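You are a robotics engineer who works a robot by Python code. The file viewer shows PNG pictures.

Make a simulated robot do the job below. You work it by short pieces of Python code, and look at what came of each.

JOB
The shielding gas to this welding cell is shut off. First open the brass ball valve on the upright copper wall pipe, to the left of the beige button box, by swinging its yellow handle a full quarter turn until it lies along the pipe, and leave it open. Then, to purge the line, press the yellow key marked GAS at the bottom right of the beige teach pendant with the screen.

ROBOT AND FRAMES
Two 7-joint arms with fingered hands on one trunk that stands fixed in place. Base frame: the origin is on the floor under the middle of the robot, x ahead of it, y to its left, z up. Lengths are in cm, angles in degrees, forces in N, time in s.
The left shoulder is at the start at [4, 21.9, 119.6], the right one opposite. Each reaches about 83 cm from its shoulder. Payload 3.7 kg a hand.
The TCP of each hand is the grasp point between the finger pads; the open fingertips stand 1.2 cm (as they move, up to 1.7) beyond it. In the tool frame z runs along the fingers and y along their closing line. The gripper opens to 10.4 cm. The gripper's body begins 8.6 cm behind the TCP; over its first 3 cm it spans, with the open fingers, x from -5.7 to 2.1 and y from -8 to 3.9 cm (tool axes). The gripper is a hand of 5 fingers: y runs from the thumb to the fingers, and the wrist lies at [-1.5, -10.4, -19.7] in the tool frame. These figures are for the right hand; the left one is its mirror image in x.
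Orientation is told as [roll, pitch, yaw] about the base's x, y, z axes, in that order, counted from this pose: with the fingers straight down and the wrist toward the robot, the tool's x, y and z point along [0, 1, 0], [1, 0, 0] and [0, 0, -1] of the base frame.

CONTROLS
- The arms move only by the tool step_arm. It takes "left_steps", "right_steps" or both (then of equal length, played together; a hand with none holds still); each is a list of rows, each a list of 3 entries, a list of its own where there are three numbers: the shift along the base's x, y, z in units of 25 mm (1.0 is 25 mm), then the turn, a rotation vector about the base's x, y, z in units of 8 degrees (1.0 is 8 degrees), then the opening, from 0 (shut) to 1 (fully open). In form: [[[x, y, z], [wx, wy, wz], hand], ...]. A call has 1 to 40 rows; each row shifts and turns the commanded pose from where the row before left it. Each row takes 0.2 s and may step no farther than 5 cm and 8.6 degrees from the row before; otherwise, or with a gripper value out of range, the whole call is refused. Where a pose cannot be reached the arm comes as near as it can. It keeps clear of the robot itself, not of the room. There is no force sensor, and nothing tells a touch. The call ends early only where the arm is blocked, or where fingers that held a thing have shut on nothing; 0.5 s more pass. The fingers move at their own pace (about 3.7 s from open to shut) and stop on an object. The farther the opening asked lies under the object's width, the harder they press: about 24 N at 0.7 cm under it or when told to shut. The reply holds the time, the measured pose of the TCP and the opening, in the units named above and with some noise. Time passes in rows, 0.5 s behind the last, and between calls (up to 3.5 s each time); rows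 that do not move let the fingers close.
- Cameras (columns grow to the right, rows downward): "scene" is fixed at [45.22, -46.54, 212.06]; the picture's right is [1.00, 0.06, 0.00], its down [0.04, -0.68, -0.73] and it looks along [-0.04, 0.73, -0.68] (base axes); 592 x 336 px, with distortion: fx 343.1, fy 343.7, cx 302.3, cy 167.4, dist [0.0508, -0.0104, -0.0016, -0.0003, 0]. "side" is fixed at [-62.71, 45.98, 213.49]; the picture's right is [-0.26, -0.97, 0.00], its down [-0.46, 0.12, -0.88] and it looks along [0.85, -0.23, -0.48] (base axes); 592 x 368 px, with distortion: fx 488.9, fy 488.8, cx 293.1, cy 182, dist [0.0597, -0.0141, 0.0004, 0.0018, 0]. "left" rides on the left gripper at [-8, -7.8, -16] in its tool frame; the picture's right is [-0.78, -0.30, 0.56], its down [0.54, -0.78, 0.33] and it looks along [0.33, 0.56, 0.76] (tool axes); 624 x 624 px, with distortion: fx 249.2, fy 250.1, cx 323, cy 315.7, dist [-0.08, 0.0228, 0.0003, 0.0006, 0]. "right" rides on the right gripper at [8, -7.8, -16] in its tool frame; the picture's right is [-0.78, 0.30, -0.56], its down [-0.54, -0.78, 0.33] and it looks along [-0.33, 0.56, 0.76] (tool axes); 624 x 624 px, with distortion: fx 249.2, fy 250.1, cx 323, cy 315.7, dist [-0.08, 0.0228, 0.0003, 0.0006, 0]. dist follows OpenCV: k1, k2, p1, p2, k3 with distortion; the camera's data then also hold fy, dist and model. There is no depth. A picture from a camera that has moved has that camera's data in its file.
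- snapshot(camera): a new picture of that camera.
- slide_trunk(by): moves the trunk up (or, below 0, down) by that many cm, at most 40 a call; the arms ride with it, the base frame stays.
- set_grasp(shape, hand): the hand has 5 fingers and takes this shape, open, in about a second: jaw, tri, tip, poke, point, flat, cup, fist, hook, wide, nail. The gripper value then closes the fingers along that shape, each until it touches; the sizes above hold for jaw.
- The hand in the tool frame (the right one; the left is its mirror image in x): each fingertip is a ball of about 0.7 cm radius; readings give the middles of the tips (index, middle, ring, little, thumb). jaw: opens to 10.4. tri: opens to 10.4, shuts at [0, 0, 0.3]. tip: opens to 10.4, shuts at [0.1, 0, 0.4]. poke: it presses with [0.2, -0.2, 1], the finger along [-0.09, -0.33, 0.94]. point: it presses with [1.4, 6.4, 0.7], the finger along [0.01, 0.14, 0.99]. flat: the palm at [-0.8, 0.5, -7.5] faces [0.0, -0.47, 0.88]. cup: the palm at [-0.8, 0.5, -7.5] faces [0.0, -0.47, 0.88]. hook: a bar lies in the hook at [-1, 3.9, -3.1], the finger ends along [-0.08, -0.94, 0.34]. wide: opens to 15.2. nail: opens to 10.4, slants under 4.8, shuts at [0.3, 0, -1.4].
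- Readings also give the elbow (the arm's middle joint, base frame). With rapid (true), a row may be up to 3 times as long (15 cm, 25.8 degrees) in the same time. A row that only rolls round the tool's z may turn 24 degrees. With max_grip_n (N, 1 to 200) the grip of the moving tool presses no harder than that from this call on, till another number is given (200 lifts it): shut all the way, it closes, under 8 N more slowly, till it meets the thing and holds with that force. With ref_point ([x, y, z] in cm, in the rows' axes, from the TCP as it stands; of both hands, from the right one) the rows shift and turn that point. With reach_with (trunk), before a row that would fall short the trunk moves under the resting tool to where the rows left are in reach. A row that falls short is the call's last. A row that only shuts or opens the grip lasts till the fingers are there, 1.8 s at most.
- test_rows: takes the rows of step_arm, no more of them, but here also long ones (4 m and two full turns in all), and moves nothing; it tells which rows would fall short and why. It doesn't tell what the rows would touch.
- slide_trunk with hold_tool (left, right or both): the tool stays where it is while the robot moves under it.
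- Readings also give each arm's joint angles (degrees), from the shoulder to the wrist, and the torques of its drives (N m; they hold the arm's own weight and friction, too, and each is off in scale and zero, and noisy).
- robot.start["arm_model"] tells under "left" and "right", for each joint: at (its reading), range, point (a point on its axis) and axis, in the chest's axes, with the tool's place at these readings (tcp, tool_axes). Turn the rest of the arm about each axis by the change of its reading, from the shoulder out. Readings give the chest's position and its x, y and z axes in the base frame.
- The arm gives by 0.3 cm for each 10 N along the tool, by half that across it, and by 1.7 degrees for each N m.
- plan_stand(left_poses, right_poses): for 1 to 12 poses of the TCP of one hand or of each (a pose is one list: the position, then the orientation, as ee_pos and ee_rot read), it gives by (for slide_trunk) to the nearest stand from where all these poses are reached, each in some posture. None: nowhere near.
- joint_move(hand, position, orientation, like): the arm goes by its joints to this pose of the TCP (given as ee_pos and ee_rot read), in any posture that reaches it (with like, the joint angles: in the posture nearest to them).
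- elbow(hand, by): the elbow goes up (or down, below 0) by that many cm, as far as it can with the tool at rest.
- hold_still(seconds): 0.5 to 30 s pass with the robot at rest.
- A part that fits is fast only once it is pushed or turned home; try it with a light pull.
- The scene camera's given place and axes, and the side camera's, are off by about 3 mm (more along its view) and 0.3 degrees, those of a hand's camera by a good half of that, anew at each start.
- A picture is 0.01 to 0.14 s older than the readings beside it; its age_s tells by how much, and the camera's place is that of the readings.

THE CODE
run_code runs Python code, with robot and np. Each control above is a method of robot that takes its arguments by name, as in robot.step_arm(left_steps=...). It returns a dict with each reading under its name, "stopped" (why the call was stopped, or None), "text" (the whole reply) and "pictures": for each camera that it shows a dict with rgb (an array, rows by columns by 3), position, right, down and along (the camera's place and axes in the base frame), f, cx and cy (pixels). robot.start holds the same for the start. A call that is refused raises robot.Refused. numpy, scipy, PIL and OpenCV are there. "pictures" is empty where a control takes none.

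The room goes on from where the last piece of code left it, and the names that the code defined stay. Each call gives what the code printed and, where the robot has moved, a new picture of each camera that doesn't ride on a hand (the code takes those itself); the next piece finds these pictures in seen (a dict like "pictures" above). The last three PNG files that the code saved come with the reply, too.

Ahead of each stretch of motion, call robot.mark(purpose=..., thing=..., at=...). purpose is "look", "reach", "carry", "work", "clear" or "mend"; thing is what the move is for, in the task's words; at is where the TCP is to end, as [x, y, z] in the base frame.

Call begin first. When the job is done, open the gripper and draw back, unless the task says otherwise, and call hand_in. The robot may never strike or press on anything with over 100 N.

Request:
begin()

```text
The code runs in /workdir/runs/start0.
time_s: 0.0
left_ee_pos: [37.46, 13.46, 141.73]
left_ee_rot: [-0.1, 0.0, 0.0]
left_width: 10.35
left_shape: jaw
left_fingertips: [[-0.56, 5.76, 0.32], [1.09, 5.92, 0.42], [2.83, 6.02, -0.04], [4.33, 5.67, -1.92], [0.01, -5.92, 0.25]]
left_joint angles: [141.1, 30.0, -73.8, 82.9, 100.3, -114.2, 56.9]
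left_joint torques: [9.85, -2.2, 3.3, -3.71, -0.58, 0.52, -0.15]
left_elbow: [21.56, 35.86, 142.06]
right_ee_pos: [38.51, -21.94, 137.63]
right_ee_rot: [0.1, 0.0, -0.2]
right_width: 10.37
right_shape: jaw
right_fingertips: [[0.59, 5.78, 0.32], [-1.11, 5.91, 0.36], [-2.79, 5.87, 0.03], [-4.21, 5.6, -1.88], [0.06, -5.93, 0.21]]
right_joint angles: [-6.3, 140.4, 51.3, 93.4, 123.9, -84.3, 40.0]
right_joint torques: [6.44, 4.3, 3.73, -3.93, -0.48, 0.6, 0.01]
right_elbow: [8.08, -40.75, 144.62]
trunk travel left (down, up): [-43.3, 3.9]
chest position: [0.14, -0.05, 119.63]
chest axes: [[1.0, 0.0, -0.0011], [0.0, 1.0, 0.0004], [0.0011, -0.0004, 1.0]]
at 0 s; pictures: scene, side
```

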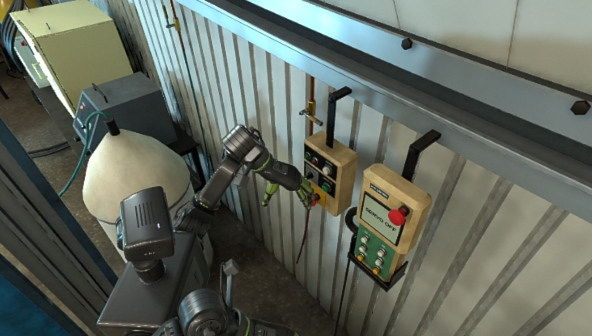

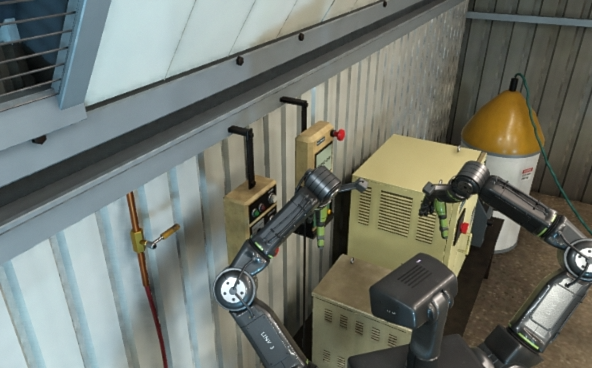

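```python
import cv2, json
from PIL import Image
print(robot.start.keys())
print(json.dumps(robot.start['arm_model']))
P={}
for c in ['scene','side','left','right']:
    r=robot.snapshot(camera=c); P[c]=r['pictures'][c]
    print(c,{k:v for k,v in P[c].items() if k!='rgb'})
def save(p,name,box=None,s=2):
    im=Image.fromarray(np.asarray(p['rgb']).astype(np.uint8))
    if box: im=im.crop(box)
    im=im.resize((int(im.width*s),int(im.height*s)),Image.BICUBIC); im.save(name)
save(P['scene'],'a.png',(260,60,460,320),5)
save(P['side'],'b.png',(100,90,380,330),4)
save(P['left'],'c.png',None,1.6)
```

```text
dict_keys(['stopped', 'text', 'time_s', 'left_ee_pos', 'left_ee_rot', 'left_width', 'left_shape', 'left_fingertips', 'left_joint angles', 'left_joint torques', 'left_elbow', 'right_ee_pos', 'right_ee_rot', 'right_width', 'right_shape', 'right_fingertips', 'right_joint angles', 'right_joint torques', 'right_elbow', 'trunk travel left (down, up)', 'chest position', 'chest axes', 'pictures', 'arm_model'])
{"left": {"at": [141.12, 30.03, -73.77, 82.93, 100.34, -114.24, 56.93], "range": [[-66.0, 170.0], [-23.0, 147.0], [-147.0, 147.0], [2.0, 144.0], [-164.0, 164.0], [-115.0, 115.0], [-172.0, 172.0]], "point": [[3.87, 15.1, 0.06], [3.87, 21.96, 0.06], [9.03, 26.72, 6.47], [21.25, 36.18, 22.55], [23.7, 30.22, 29.64], [26.68, 15.03, 42.16], [29.99, 15.02, 37.77]], "axis": [[0.0, -1.0, 0.0004], [-0.7792, 0.0002, 0.6268], [-0.5426, -0.5007, -0.6744], [0.8358, -0.2421, -0.4927], [-0.1495, 0.7632, -0.6287], [-0.6697, -0.5459, -0.5034], [-0.6018, 0.0019, 0.7986]], "slides": [false, false, false, false, false, false, false], "tcp": [37.12, 13.49, 22.44], "tool_axes": [[0.0009, 1.0, -0.0017], [1.0, -0.0009, 0.0], [0.0, -0.0017, -1.0]]}, "right": {"at": [-6.33, 140.4, 51.34, 93.38, 123.91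, -84.26, 39.97], "range": [[-66.0, 170.0], [-23.0, 147.0], [-147.0, 147.0], [2.0, 144.0], [-164.0, 164.0], [-115.0, 115.0], [-172.0, 172.0]], "point": [[3.87, -15.02, 0.07], [3.87, -21.87, 0.07], [4.67, -27.93, 7.36], [7.88, -40.88, 25.23], [14.4, -36.1, 30.37], [27.72, -23.39, 37.94], [31.04, -23.39, 33.56]], "axis": [[0.0, -1.0, 0.0004], [-0.994, 0.0, 0.1091], [0.0841, -0.6371, 0.7662], [-0.7327, 0.4816, 0.4808], [0.6692, 0.6384, 0.3804], [0.5115, -0.767, 0.3874], [0.6033, -0.0005, -0.7975]], "slides": [false, false, false, false, false, false, false], "tcp": [38.21, -21.89, 18.24], "tool_axes": [[0.001, 1.0, 0.0002], [1.0, -0.001, 0.0018], [0.0018, 0.0002, -1.0]]}}
scene {'position': array([ 45.22, -46.54, 212.06]), 'right': array([0.9983, 0.0586, 0.    ]), 'down': array([ 0.0399, -0.6806, -0.7316]), 'along': array([-0.0429,  0.7303, -0.6817]), 'f': 343.1, 'cx': 302.3, 'cy': 167.4, 'fy': 343.7, 'dist': array([ 0.0508, -0.0104, -0.0016, -0.0003,  0.    ]), 'model': 'radial', 'age_s': 0.052}
side {'position': array([-62.71,  45.98, 213.49]), 'right': array([-0.2611, -0.9653,  0.    ]), 'down': array([-0.4587,  0.124 , -0.8799]), 'along': array([ 0.8494, -0.2297, -0.4752]), 'f': 488.9, 'cx': 293.1, 'cy': 182.0, 'fy': 488.8, 'dist': array([ 0.0597, -0.0141,  0.0004,  0.0018,  0.    ]), 'model': 'radial', 'age_s': 0.033}
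left {'position': array([ 29.77,   5.47, 158.07]), 'right': array([-0.2987, -0.7753, -0.5564]), 'down': array([-0.7768,  0.5362, -0.3302]), 'along': array([ 0.5544,  0.3335, -0.7624]), 'f': 249.2, 'cx': 323.0, 'cy': 315.7, 'fy': 250.1, 'dist': array([-0.08  ,  0.0228,  0.0003,  0.0006,  0.    ]), 'model': 'radial', 'age_s': 0.033}
right {'position': array([ 30.76, -14.12, 153.6 ]), 'right': array([ 0.2945, -0.7773,  0.5559]), 'down': array([-0.7769, -0.5335, -0.3344]), 'along': array([ 0.5565, -0.3334, -0.761 ]), 'f': 249.2, 'cx': 323.0, 'cy': 315.7, 'fy': 250.1, 'dist': array([-0.08  ,  0.0228,  0.0003,  0.0006,  0.    ]), 'model': 'radial', 'age_s': 0.047}
at 0 s; pictures: a.png, b.png, c.png
```

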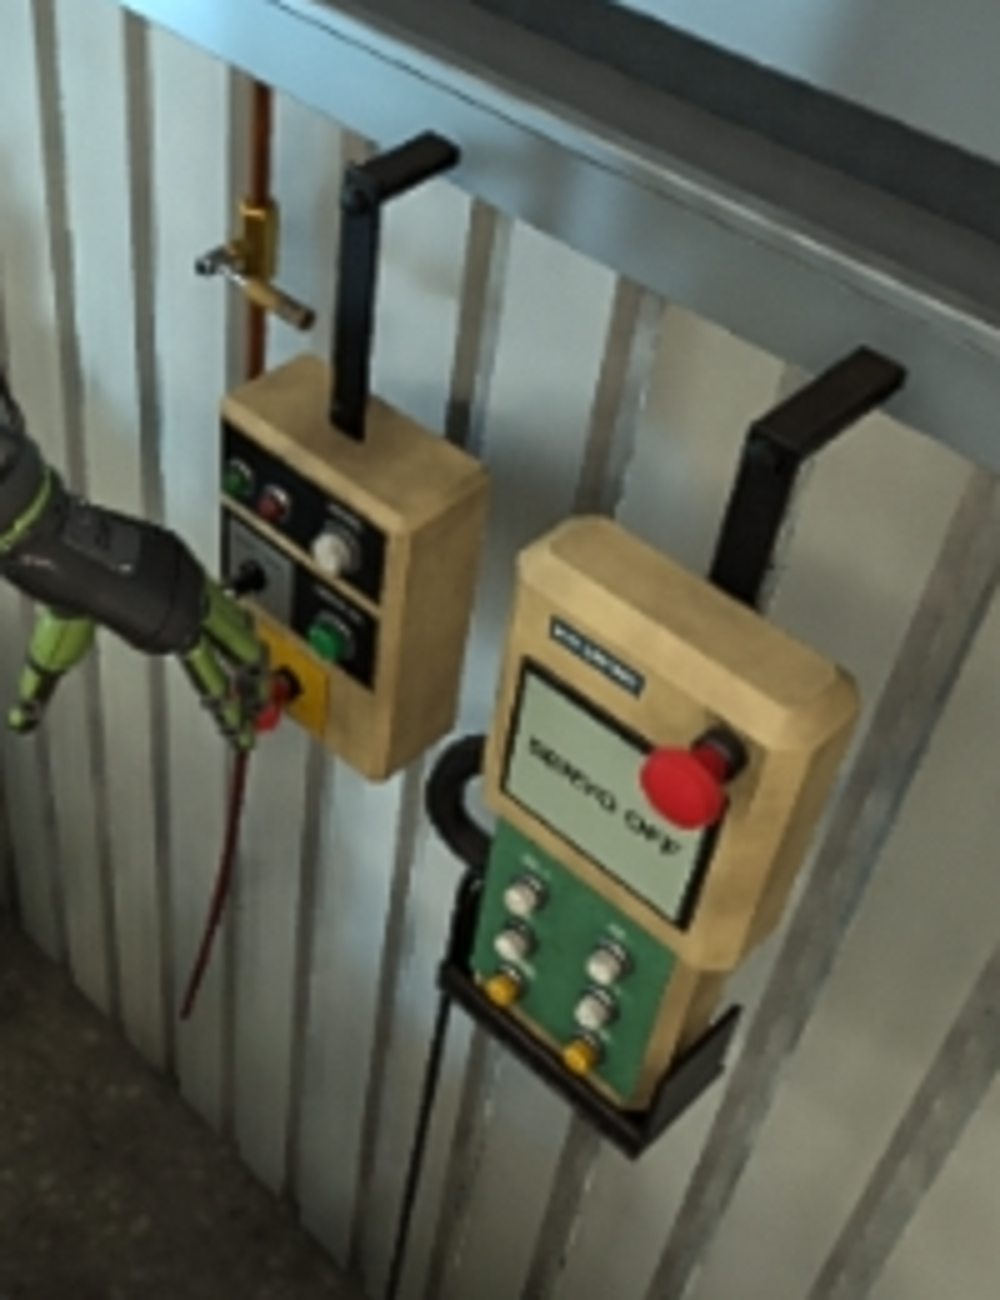

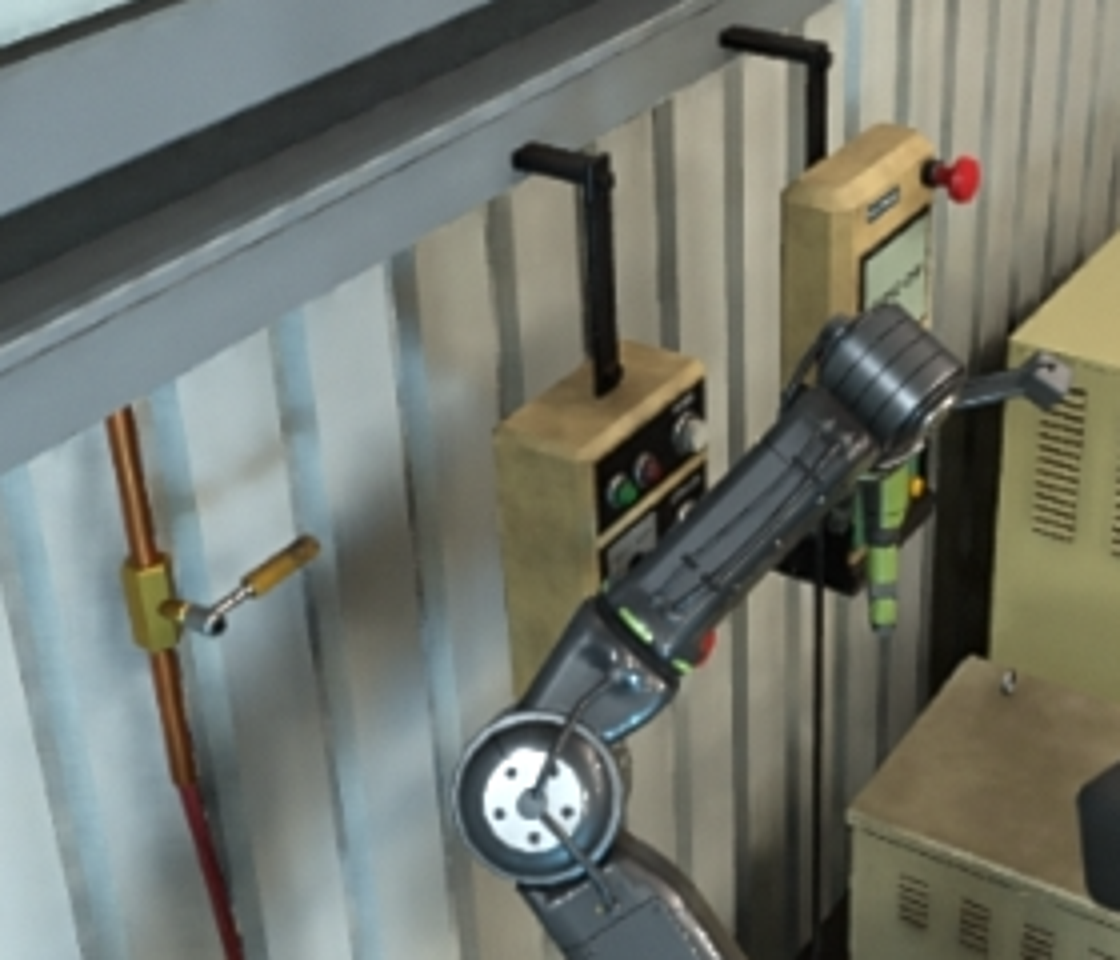

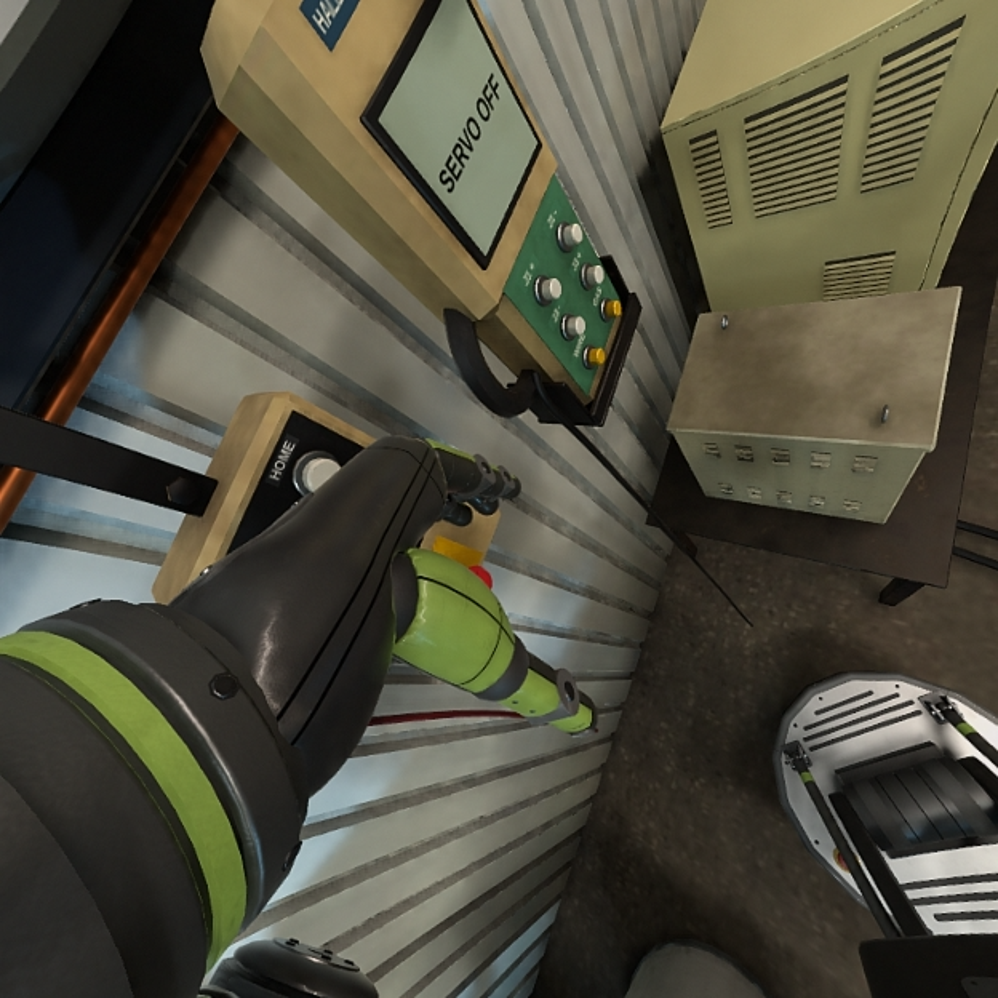

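```python
def K(p): return np.array([[p['f'],0,p['cx']],[0,p['fy'],p['cy']],[0,0,1.]])
def Rm(p): return np.array([p['right'],p['down'],p['along']],float)
def ray(p,uv):
    n=cv2.undistortPointsIter(np.array([[uv]],float),K(p),np.array(p['dist'],float),None,None,(3,100,1e-9))[0,0]
    d=Rm(p).T@np.array([n[0],n[1],1]); return np.array(p['position'],float),d/np.linalg.norm(d)
def proj(p,X):
    X=np.atleast_2d(np.array(X,float)); Xc=(X-p['position'])@Rm(p).T
    return cv2.projectPoints(Xc,np.zeros(3),np.zeros(3),K(p),np.array(p['dist'],float))[0][:,0]
def tri(*obs):
    A=np.zeros((3,3));b=np.zeros(3);rs=[ray(*o) for o in obs]
    for o,d in rs:
        M=np.eye(3)-np.outer(d,d);A+=M;b+=M@o
    X=np.linalg.solve(A,b)
    return X,[round(float(np.linalg.norm(np.cross(X-o,d))),2) for o,d in rs]
def uz(z,box,s): return ((z[0]+.5)/s-.5+box[0],(z[1]+.5)/s-.5+box[1])
np.set_printoptions(precision=2,suppress=True)
sc=lambda z:(P['scene'],uz(z,(260,60),5)); sd=lambda z:(P['side'],uz(z,(100,90),4)); lf=lambda z:(P['left'],uz(z,(0,0),1.6))
for n,o in dict(hub=[sc((205,266)),sd((213,626))],hend=[sc((307,320)),sd((314,544))],hstart=[sc((250,287)),sd((250,588))],body=[sc((259,240)),sd((150,603))],
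  estop=[sc((678,787)),sd((966,178))],br1=[sc((440,148)),sd((520,157))],br2=[sc((885,366)),sd((727,40))],br1c=[sc((360,180)),sd((600,165))],br2c=[sc((772,440)),sd((822,50))],
  gas=[sc((579,1057)),lf((615,309))],gas3=[sc((579,1057)),lf((615,309)),sd((919,487))],wire=[sc((500,991)),lf((599,356))],home=[sc((329,553)),sd((696,434))],green=[sc((234,481)),sd((627,493))],
  scr_tl=[sc((527,657)),lf((361,119))],scr_bl=[sc((499,792)),lf((486,269))],scr_br=[sc((686,932)),lf((542,147))]).items():
    print(n,*tri(*o))
save(P['scene'],'a.png',(290,85,335,140),20)
save(P['side'],'b.png',(120,205,190,265),15)
save(P['right'],'c.png',None,1.6)
```

```text
hub [ 38.68  53.36 144.43] [0.17, 0.17]
hend [ 45.85  47.06 144.64] [0.22, 0.22]
hstart [ 41.95  51.06 144.49] [0.09, 0.09]
body [ 42.3   56.99 144.32] [0.16, 0.16]
estop [ 61.17  -2.01 157.99] [0.0, 0.0]
br1 [ 52.13  31.5  166.84] [0.08, 0.08]
br2 [ 70.19  13.71 167.11] [0.23, 0.23]
br1c [ 48.03  27.16 167.48] [0.09, 0.09]
br2c [ 64.49   8.11 167.6 ] [0.08, 0.08]
gas [ 61.07   1.03 131.91] [0.34, 0.34]
gas3 [ 60.96   0.89 132.09] [0.4, 0.33, 0.18]
wire [ 57.28   4.6  132.04] [0.31, 0.31]
home [ 47.51  21.58 147.73] [0.04, 0.04]
green [ 41.99  27.44 147.46] [0.12, 0.12]
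scr_tl [ 56.29   7.48 154.85] [0.19, 0.19]
scr_bl [ 56.05   7.36 145.28] [0.2, 0.2]
scr_br [ 63.93  -0.33 145.24] [0.33, 0.33]
at 0 s; pictures: a.png, b.png, c.png
```

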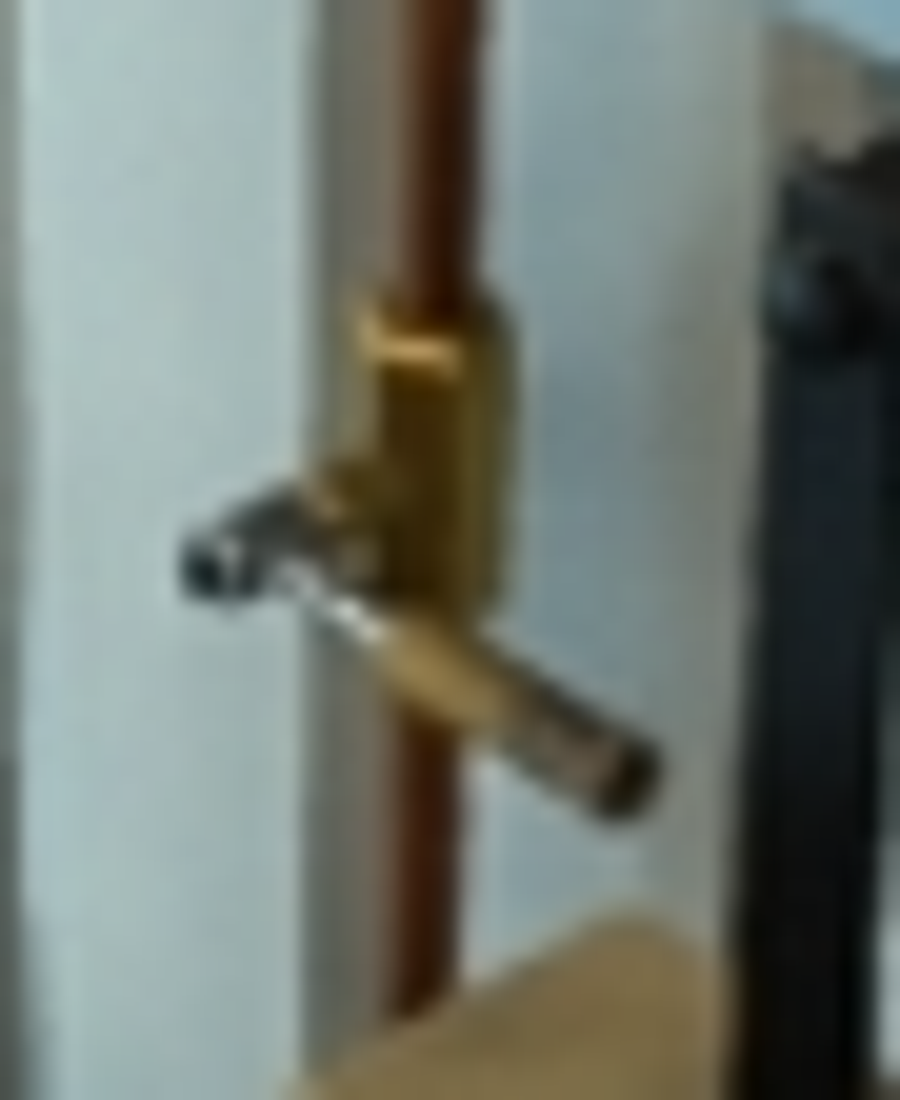

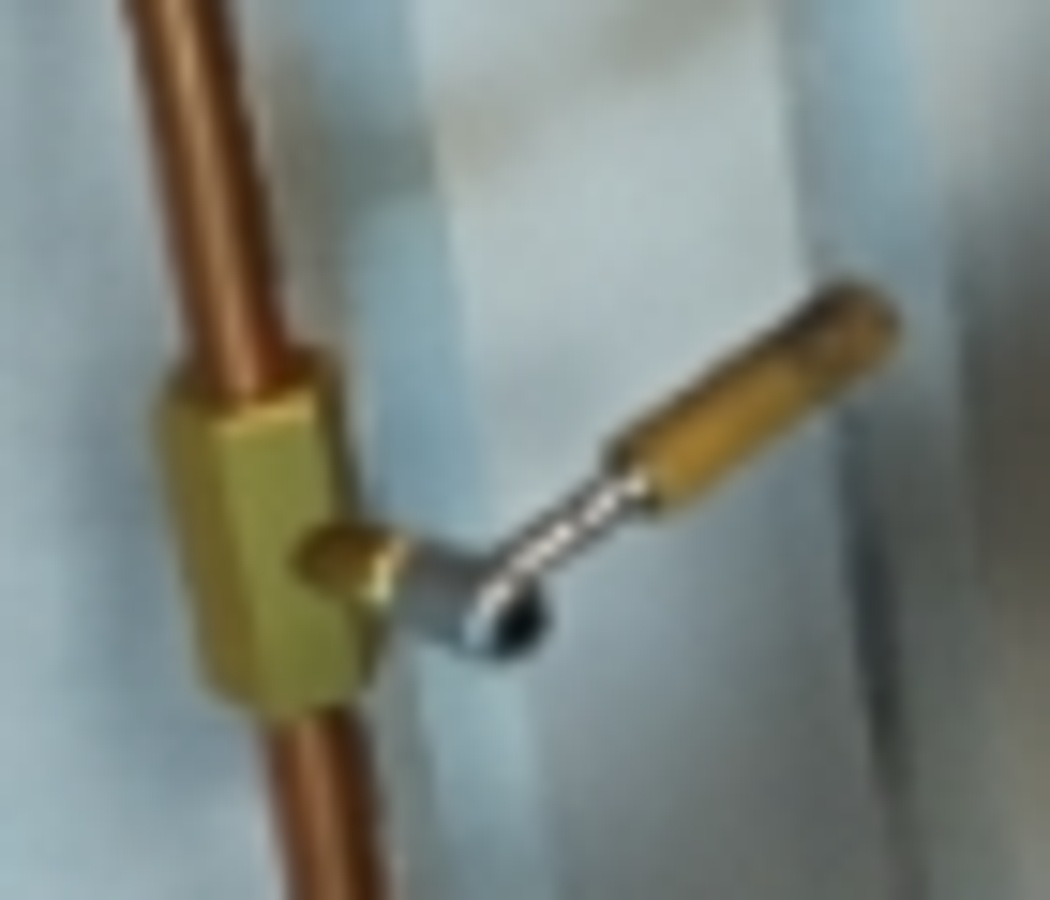

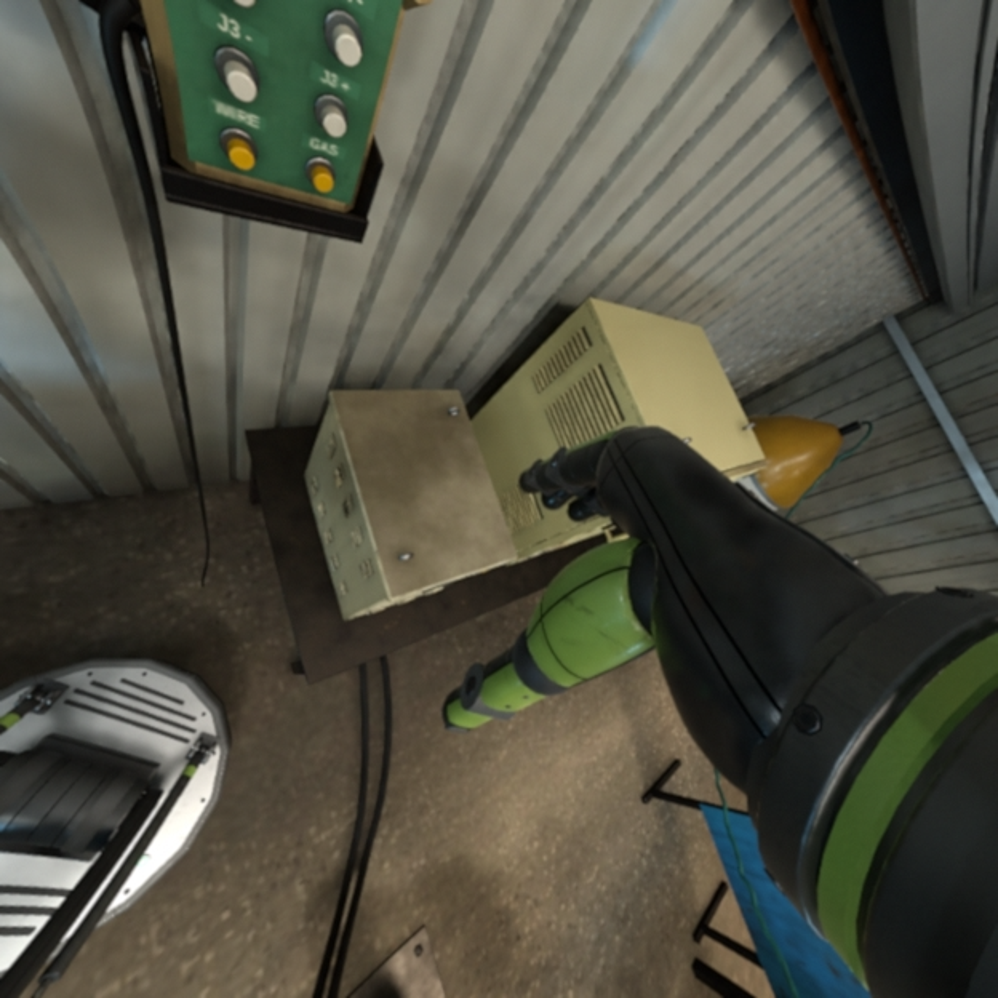

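```python
def avg(c,n=8):
    ps=[robot.snapshot(camera=c)['pictures'][c] for _ in range(n)]
    p=dict(ps[-1]); p['rgb']=np.mean([np.asarray(q['rgb'],float) for q in ps],0)
    for k in ['position','right','down','along']: p[k]=np.mean([q[k] for q in ps],0)
    return p
A0={c:avg(c,6) for c in ['scene','side','left','right']}
save(A0['right'],'a.png',(90,0,260,170),6)
save(A0['left'],'b.png',(300,110,420,280),6)
save(A0['scene'],'c.png',(340,215,415,300),12)
for n,o in dict(boxTLF=[sc((224,406)),sd((578,455))],boxTLB=[sc((305,354)),sd((500,425))],boxTRF=[sc((396,522)),sd((698,362))],panelTL=[sc((224,425)),sd((596,463))],panelTR=[sc((385,538)),sd((704,378))]).items():
    print(n,*tri(*o))
```

```text
boxTLF [ 41.38  30.36 150.85] [0.15, 0.15]
boxTLB [ 45.82  34.67 151.33] [0.02, 0.02]
boxTRF [ 50.91  20.54 151.22] [0.03, 0.03]
panelTL [ 41.39  29.32 150.19] [0.04, 0.04]
panelTR [ 50.38  20.28 150.26] [0.0, 0.0]
at 0 s; pictures: a.png, b.png, c.png
```

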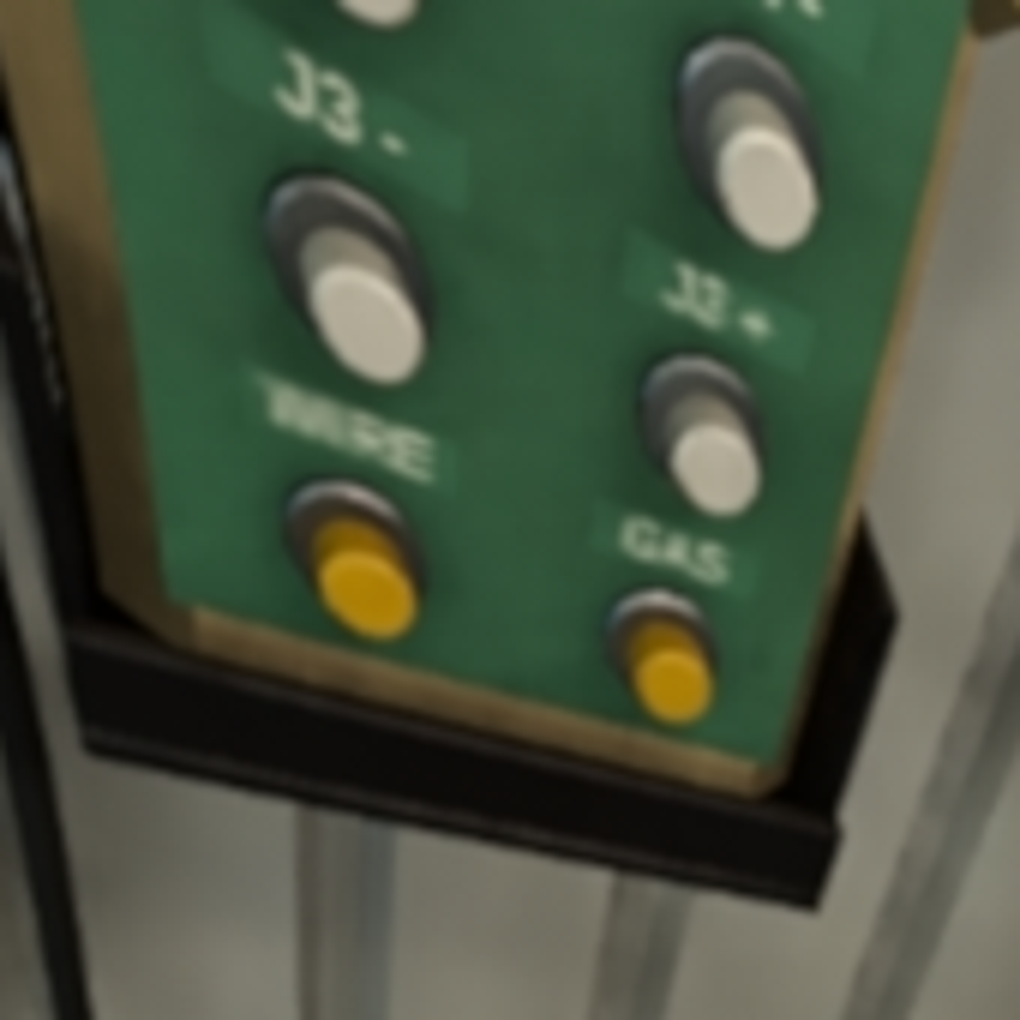

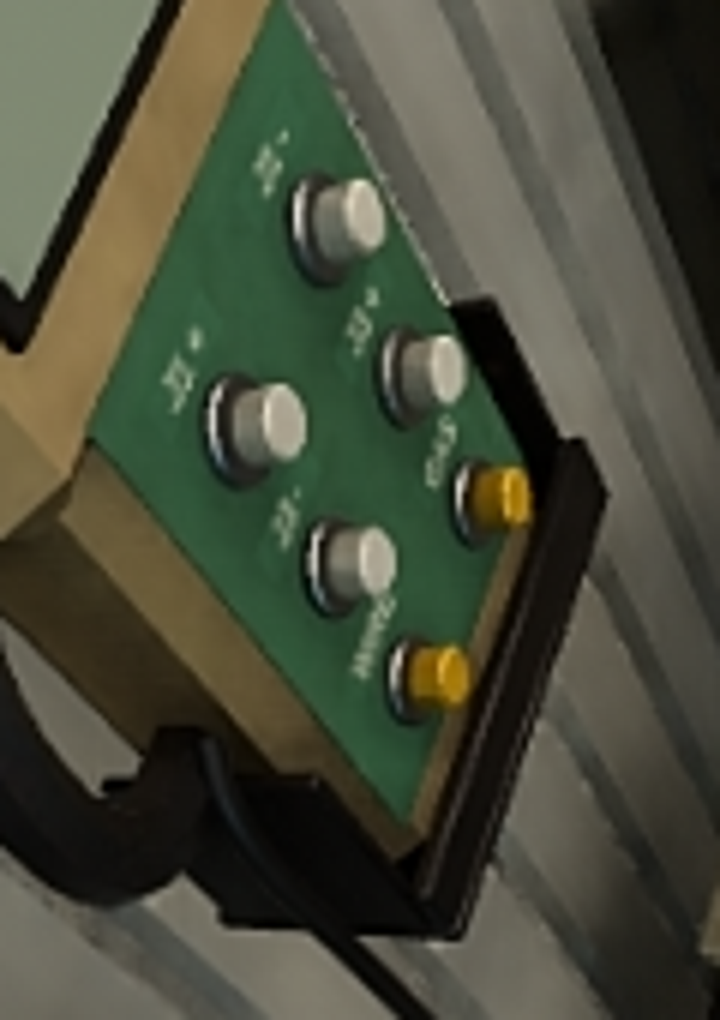

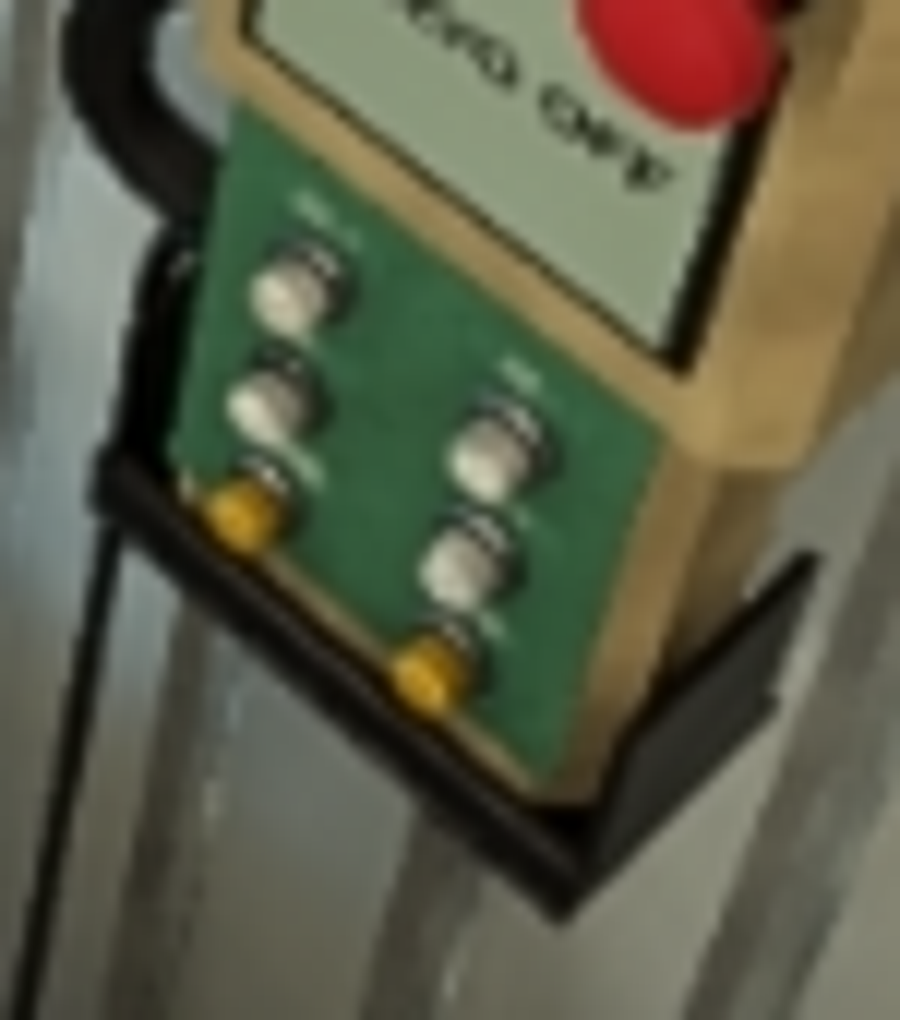

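```python
from scipy.spatial.transform import Rotation as Ro, Slerp
from scipy.optimize import least_squares
r6=lambda z:(A0['right'],uz(z,(90,0),6)); l6=lambda z:(A0['left'],uz(z,(300,110),6)); s12=lambda z:(A0['scene'],uz(z,(340,215),12))
keys=dict(gas=[r6((673,685)),l6((516,495)),s12((419,684))],wire=[r6((368,594)),l6((453,675)),s12((234,524))],
 j3p=[r6((716,470)),l6((448,368)),s12((451,578))],j3m=[r6((368,324)),l6((378,561)),s12((258,413))],
 j2m=[r6((768,189)),l6((364,215)),s12((481,467))],j2p=[r6((357,-50)),l6((286,421)),s12((282,304))],
 gBR=[r6((773,765)),s12((548,782))],gBL=[r6((168,597)),l6((405,826)),s12((166,467))],lipR=[r6((820,908)),l6((608,497)),s12((563,922))],lipL=[r6((86,750)),l6((461,938)),s12((94,510))])
for n,o in keys.items(): print(n,*tri(*o),'hands only',*tri(*o[:2]))
s20=lambda z:(P['scene'],uz(z,(290,85),20)); d15=lambda z:(P['side'],uz(z,(120,205),15))
for n,o in dict(hubtip=[s20((212,568)),d15((510,622))],rodroot=[s20((255,555)),d15((480,595))],sl0=[s20((395,645)),d15((635,480))],sl1=[s20((628,782)),d15((870,310))],top=[s20((437,315)),d15((245,385))]).items(): print(n,*tri(*o))
AM=robot.start['arm_model']
def fk(side,q,chest=np.array([0.14,-0.05,119.63])):
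    m=AM[side]; R=np.eye(3); t=np.zeros(3); pts=[]
    for i in range(7):
        p=np.array(m['point'][i]); a=np.array(m['axis'][i]); a=a/np.linalg.norm(a)
        pts.append(R@p+t+chest)
        Ri=Ro.from_rotvec(a*np.radians(q[i]-m['at'][i])).as_matrix()
        t=R@(p-Ri@p)+t; R=R@Ri
    return R@np.array(m['tcp'])+t+chest, R@np.array(m['tool_axes']).T, np.array(pts)
R0=np.array([[0,1,0],[1,0,0],[0,0,-1.]]).T
def rpy2R(r): return Ro.from_euler('xyz',r,degrees=True).as_matrix()@R0
def R2rpy(R): return Ro.from_matrix(R@R0.T).as_euler('xyz',degrees=True)
def ik(side,p,R,q0,w=0.003):
    rg=np.array(AM[side]['range'])
    def f(q):
        a,b,_=fk(side,q); return np.r_[a-p,Ro.from_matrix(b@R.T).as_rotvec()*30,(q-q0)*w]
    s=least_squares(f,np.clip(q0,rg[:,0]+.01,rg[:,1]-.01),bounds=(rg[:,0],rg[:,1])); return s.x,np.linalg.norm(s.fun[:6])
print(fk('left',AM['left']['at']))
```

```text
gas [ 60.83   0.76 132.11] [0.1, 0.32, 0.3] hands only [ 60.55   0.61 132.2 ] [0.17, 0.17]
wire [ 57.17   4.42 132.11] [0.1, 0.29, 0.28] hands only [ 56.96   4.26 132.16] [0.15, 0.15]
j3p [ 60.92   0.79 136.14] [0.09, 0.36, 0.33] hands only [ 60.56   0.61 136.23] [0.17, 0.17]
j3m [ 57.22   4.48 136.16] [0.11, 0.37, 0.37] hands only [ 56.93   4.26 136.21] [0.17, 0.17]
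j2m [ 60.95   0.8  140.24] [0.09, 0.33, 0.31] hands only [ 60.63   0.63 140.29] [0.16, 0.16]
j2p [ 57.28   4.46 140.16] [0.09, 0.32, 0.35] hands only [ 57.03   4.25 140.17] [0.14, 0.14]
gBR [ 63.88  -0.14 130.17] [0.19, 0.19] hands only [ 63.88  -0.14 130.17] [0.19, 0.19]
gBL [ 56.09   7.27 130.04] [0.13, 0.22, 0.17] hands only [ 56.01   7.17 130.05] [0.16, 0.16]
lipR [ 64.29  -1.89 127.27] [0.22, 0.44, 0.34] hands only [ 64.03  -2.04 127.34] [0.29, 0.29]
lipL [ 54.63   7.87 127.1 ] [0.1, 0.33, 0.25] hands only [ 54.32   7.67 127.32] [0.18, 0.18]
hubtip [ 38.54  53.19 144.51] [0.15, 0.15]
rodroot [ 39.28  53.6  144.57] [0.11, 0.11]
sl0 [ 41.84  51.11 144.57] [0.07, 0.07]
sl1 [ 45.87  47.14 144.68] [0.12, 0.12]
top [ 42.22  56.87 147.34] [0.19, 0.19]
(array([ 37.26,  13.44, 142.07]), array([[ 0.,  1.,  0.],
       [ 1., -0., -0.],
       [-0.,  0., -1.]]), array([[  4.01,  15.05, 119.69],
       [  4.01,  21.91, 119.69],
       [  9.17,  26.67, 126.1 ],
       [ 21.39,  36.13, 142.18],
       [ 23.84,  30.17, 149.27],
       [ 26.82,  14.98, 161.79],
       [ 30.13,  14.97, 157.4 ]]))
at 0 s; pictures: none, as the robot has not moved
```

```python
nw=np.array([1,1,0])/2**.5; tw=np.array([1,-1,0])/2**.5; up=np.array([0,0,1.])
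C=65.75*nw-10.36*tw+144.55*up
W=lambda X:np.array([(X-C)@tw,(X-C)@nw,(X-C)@up])
rot=lambda ax,d:Ro.from_rotvec(np.array(ax)*np.radians(d)).as_matrix()
Rb=np.array([-tw,up,nw]).T
def Rgrasp(phi,tilt): return rot(tw,-tilt)@rot(up,-phi)@Rb
Rg=Rgrasp(20,5); print(Rg,R2rpy(Rg))
G=C+7.7*tw+0.3*Rg[:,2]
camL=np.array([-8,-7.8,-16]); wrL=np.array([1.5,-10.4,-19.7])
q0=np.array(robot.start['left_joint angles'])
q=q0.copy()
for a in range(0,91,15):
    S=rot(-nw,a); p=C+S@(G-C); R=S@Rg
    q,e=ik('left',p,R,q); pts=fk('left',q)[2]
    print(a,'tcp',W(p),'cam',W(p+R@camL),'wrist',W(p+R@wrL),'elb',W(pts[3]),q.round(0),round(e,2))
def rows_from(poses,p,R,grips):
    rows=[]
    for (pp,RR),g in zip(poses,grips):
        rows.append([((pp-p)/2.5).tolist(),(np.degrees(Ro.from_matrix(RR@R.T).as_rotvec())/8).tolist(),float(g)]); p,R=pp,RR
    return rows
pL=np.array(robot.start['left_ee_pos']); RL=rpy2R(robot.start['left_ee_rot'])
print('turn',np.degrees(Ro.from_matrix(Rg@RL.T).magnitude()))
PRE=G-7*Rg[:,2]
def bez(ps,s):
    ps=[np.array(x,float) for x in ps]
    while len(ps)>1: ps=[a*(1-s)+b*s for a,b in zip(ps,ps[1:])]
    return ps[0]
def ease(N):
    v=np.minimum(np.minimum(np.arange(1,N+1)/2.5,np.arange(N,0,-1)/2.5),1); return np.cumsum(v)/v.sum()
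sl=Slerp([0,1],Ro.from_matrix([RL,Rg]))
N=17
app=[(bez([pL,pL-12*tw+1*nw,PRE-12*Rg[:,2],PRE],s),sl(min(s,1)).as_matrix()) for s in ease(N)]
q=q0.copy()
for p,R in app:
    q,e=ik('left',p,R,q); pts=fk('left',q)[2]
    print('tcp',W(p),'idx',W(p+R@np.array([-.6,6,.4])),'cam',W(p+R@camL),'wr',pts[5],'elb',pts[3],q.round(0),round(e,2))
sw=[(C+rot(-nw,a)@(G-C),rot(-nw,a)@Rg) for a in np.linspace(0,93,13)]
rows=rows_from(app+sw,pL,RL,[1]*(N+13))
print(robot.test_rows(left_steps=rows)['text'])
sw2=[(C+rot(-nw,a)@(G-C),rot(-nw,a)@Rg) for a in np.linspace(0,-93,13)]
print(robot.test_rows(left_steps=rows_from(app+sw2,pL,RL,[1]*(N+13)))['text'])
```

```text
[[-0.42  0.06  0.9 ]
 [ 0.91  0.06  0.42]
 [-0.03  1.   -0.08]] [-20. -85.  45.]
0 tcp [ 7.8   0.28 -0.02] cam [  9.85 -18.1   -6.25] wrist [ -0.34 -18.56  -8.82] elb [-24.41 -24.6  -24.53] [127.  93. -91. 122.   1. -52.  76.] 0.01
15 tcp [7.54 0.28 2.  ] cam [ 11.13 -18.1   -3.48] wrist [  1.95 -18.56  -8.61] elb [-23.04 -23.4  -23.25] [126.  89. -91. 121.  -7. -62.  93.] 0.0
30 tcp [6.77 0.28 3.88] cam [ 11.65 -18.1   -0.49] wrist [  4.11 -18.56  -7.81] elb [-21.4  -22.2  -21.87] [125.  84. -91. 120. -11. -73. 107.] 0.0
45 tcp [5.53 0.28 5.5 ] cam [ 11.38 -18.1    2.55] wrist [  5.99 -18.56  -6.48] elb [-19.64 -21.14 -20.53] [124.  80. -89. 117. -13. -83. 118.] 0.0
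60 tcp [3.92 0.28 6.74] cam [ 10.33 -18.1    5.41] wrist [  7.46 -18.56  -4.71] elb [-17.92 -20.3  -19.32] [124.  76. -87. 114. -12. -93. 128.] 0.0
75 tcp [2.04 0.28 7.53] cam [  8.58 -18.1    7.9 ] wrist [  8.43 -18.56  -2.61] elb [-16.35 -19.69 -18.26] [ 123.   72.  -84.  111.  -11. -101.  138.] 0.0
90 tcp [0.02 0.28 7.8 ] cam [  6.25 -18.1    9.85] wrist [  8.82 -18.56  -0.34] elb [-15.02 -19.26 -17.41] [ 123.   69.  -80.  107.   -8. -109.  147.] 0.0
turn 88.61809671482598
tcp [ 26.39 -29.65  -2.81] idx [ 31.03 -25.77  -2.99] cam [ 26.29 -41.31  12.83] wr [ 25.67  15.47 161.06] elb [ 20.93  37.15 141.86] [ 141.   32.  -74.   87.  100. -114.   58.] 0.0
tcp [ 24.5  -29.33  -2.75] idx [ 29.06 -25.37  -2.47] cam [ 23.98 -42.    12.09] wr [ 23.09  16.5  160.23] elb [ 19.76  38.84 141.49] [ 143.   36.  -73.   92.   98. -114.   60.] 0.0
tcp [ 22.12 -28.72  -2.58] idx [ 26.55 -24.7   -1.74] cam [ 21.16 -42.57  11.14] wr [ 20.13  17.93 159.11] elb [ 18.28  40.84 140.86] [ 145.   40.  -72.   99.   96. -114.   61.] 0.0
tcp [ 19.77 -27.89  -2.34] idx [ 24.04 -23.85  -0.94] cam [ 18.46 -42.83  10.14] wr [ 17.5   19.49 157.9 ] elb [ 16.8   42.74 140.  ] [ 146.   44.  -71.  104.   94. -114.   61.] 0.0
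tcp [ 17.47 -26.85  -2.05] idx [ 21.55 -22.85  -0.09] cam [ 15.9  -42.79   9.1 ] wr [ 15.21  21.15 156.59] elb [ 15.37  44.55 138.88] [ 148.   49.  -70.  109.   91. -114.   60.] 0.0
tcp [ 15.26 -25.62  -1.7 ] idx [ 19.12 -21.7    0.79] cam [ 13.53 -42.45   8.02] wr [ 13.29  22.88 155.18] elb [ 13.98  46.28 137.49] [ 149.   53.  -69.  114.   88. -113.   58.] 0.0
tcp [ 13.17 -24.23  -1.34] idx [ 16.79 -20.44   1.67] cam [ 11.38 -41.83   6.89] wr [ 11.77  24.65 153.68] elb [ 12.66  47.9  135.8 ] [ 149.   58.  -68.  118.   84. -112.   56.] 0.0
tcp [ 11.23 -22.67  -0.96] idx [ 14.59 -19.07   2.54] cam [  9.49 -40.93   5.72] wr [ 10.67  26.44 152.09] elb [ 11.39  49.4  133.82] [ 150.   63.  -68.  121.   80. -110.   53.] 0.0
tcp [  9.48 -20.98  -0.58] idx [ 12.56 -17.6    3.37] cam [  7.87 -39.76   4.5 ] wr [ 10.    28.22 150.42] elb [ 10.15  50.73 131.59] [ 149.   68.  -67.  125.   75. -107.   50.] 0.0
tcp [  7.95 -19.17  -0.23] idx [ 10.72 -16.06   4.15] cam [  6.58 -38.33   3.23] wr [  9.79  29.96 148.66] elb [  8.9   51.86 129.14] [ 148.   74.  -67.  128.   70. -102.   48.] 0.0
tcp [  6.68 -17.26   0.09] idx [  9.13 -14.45   4.85] cam [  5.64 -36.66   1.91] wr [ 10.06  31.62 146.82] elb [  7.59  52.73 126.58] [147.  79. -68. 130.  65. -97.  46.] 0.0
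tcp [  5.69 -15.26   0.36] idx [  7.81 -12.79   5.45] cam [  5.07 -34.76   0.55] wr [ 10.81  33.19 144.92] elb [  6.21  53.31 124.06] [145.  85. -69. 132.  59. -89.  45.] 0.0
tcp [  5.02 -13.18   0.56] idx [  6.81 -11.1    5.94] cam [  4.91 -32.65  -0.86] wr [ 12.05  34.62 142.95] elb [  4.82  53.61 121.77] [143.  90. -72. 134.  52. -81.  46.] 0.0
tcp [  4.7  -11.06   0.67] idx [ 6.15 -9.38  6.29] cam [  5.18 -30.34  -2.31] wr [ 13.8   35.9  140.92] elb [  3.56  53.69 119.94] [140.  94. -75. 135.  42. -73.  49.] 0.0
tcp [ 4.77 -8.89  0.69] idx [ 5.88 -7.65  6.5 ] cam [  5.92 -27.85  -3.81] wr [ 16.06  36.98 138.83] elb [  2.64  53.65 118.74] [137.  96. -80. 135.  31. -65.  55.] 0.0
tcp [ 5.12 -7.15  0.61] idx [ 5.96 -6.27  6.53] cam [  6.86 -25.74  -5.05] wr [ 18.24  37.69 137.13] elb [  2.32  53.62 118.31] [134.  97. -84. 134.  19. -61.  62.] 0.0
tcp [ 5.41 -6.27  0.55] idx [ 6.11 -5.58  6.51] cam [  7.45 -24.66  -5.67] wr [ 19.45  37.99 136.27] elb [  2.33  53.62 118.27] [133.  98. -86. 134.  13. -59.  67.] 0.0
every row is in reach
left fingertips at the last pose, as now bent (base frame): [[35.2, 58.8, 152.9], [35.8, 59.2, 151.4], [35.9, 59.4, 149.6], [35.2, 58.3, 147.6], [42.9, 49.9, 152.9]]
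every row is in reach
left fingertips at the last pose, as now bent (base frame): [[43.4, 50.7, 136.0], [43.9, 51.1, 137.6], [44.2, 51.1, 139.3], [43.2, 50.2, 141.4], [34.5, 58.2, 137.3]]
at 0 s; pictures: scene, side
```

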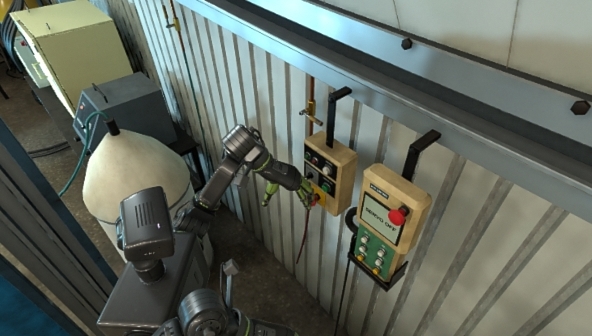

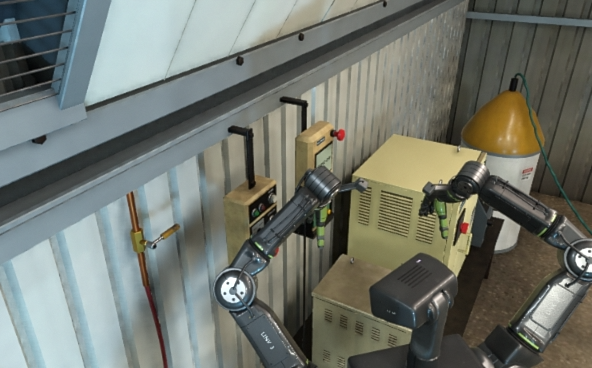

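```python
def show(r,s):
    print(r['stopped'],r['time_s'],{k:r[s+'_'+k] for k in ['ee_pos','ee_rot','width','fingertips','joint angles','joint torques','elbow']},r['chest position'])
robot.mark(purpose='reach',thing='yellow handle of the brass ball valve',at=G.tolist())
r=robot.step_arm(left_steps=rows_from(app,pL,RL,np.linspace(.97,.48,N)))
show(r,'left'); cmdL=app[-1]; rpre=r
print(PRE,R2rpy(Rg))
A1={c:avg(c,4) for c in ['left','side','scene']}
save(A1['left'],'a.png',None,1.6); save(A1['side'],'b.png',(100,170,300,340),5)
print(proj(A1['left'],[C,C+9.46*tw,C+3.8*tw]))
```

```text
None 4.6 {'ee_pos': [38.38, 45.57, 145.17], 'ee_rot': [-21.2, -85.1, 46.3], 'width': 5.02, 'fingertips': [[-0.5, 3.17, 0.42], [1.1, 3.28, 0.42], [2.73, 3.3, 0.04], [4.15, 3.46, -1.18], [-0.01, -3.34, 0.29]], 'joint angles': [137.9, 97.1, -90.1, 133.7, 13.4, -59.7, 65.7], 'joint torques': [4.61, -9.57, 4.45, -2.53, -0.67, 0.44, -0.18], 'elbow': [2.63, 53.45, 117.93]} [0.17, 0.03, 119.48]
[ 38.56  45.56 145.1 ] [-20. -85.  45.]
[[293.38 404.59]
 [382.08 369.11]
 [328.49 390.75]]
at 5 s; pictures: scene, side, a.png, b.png
```

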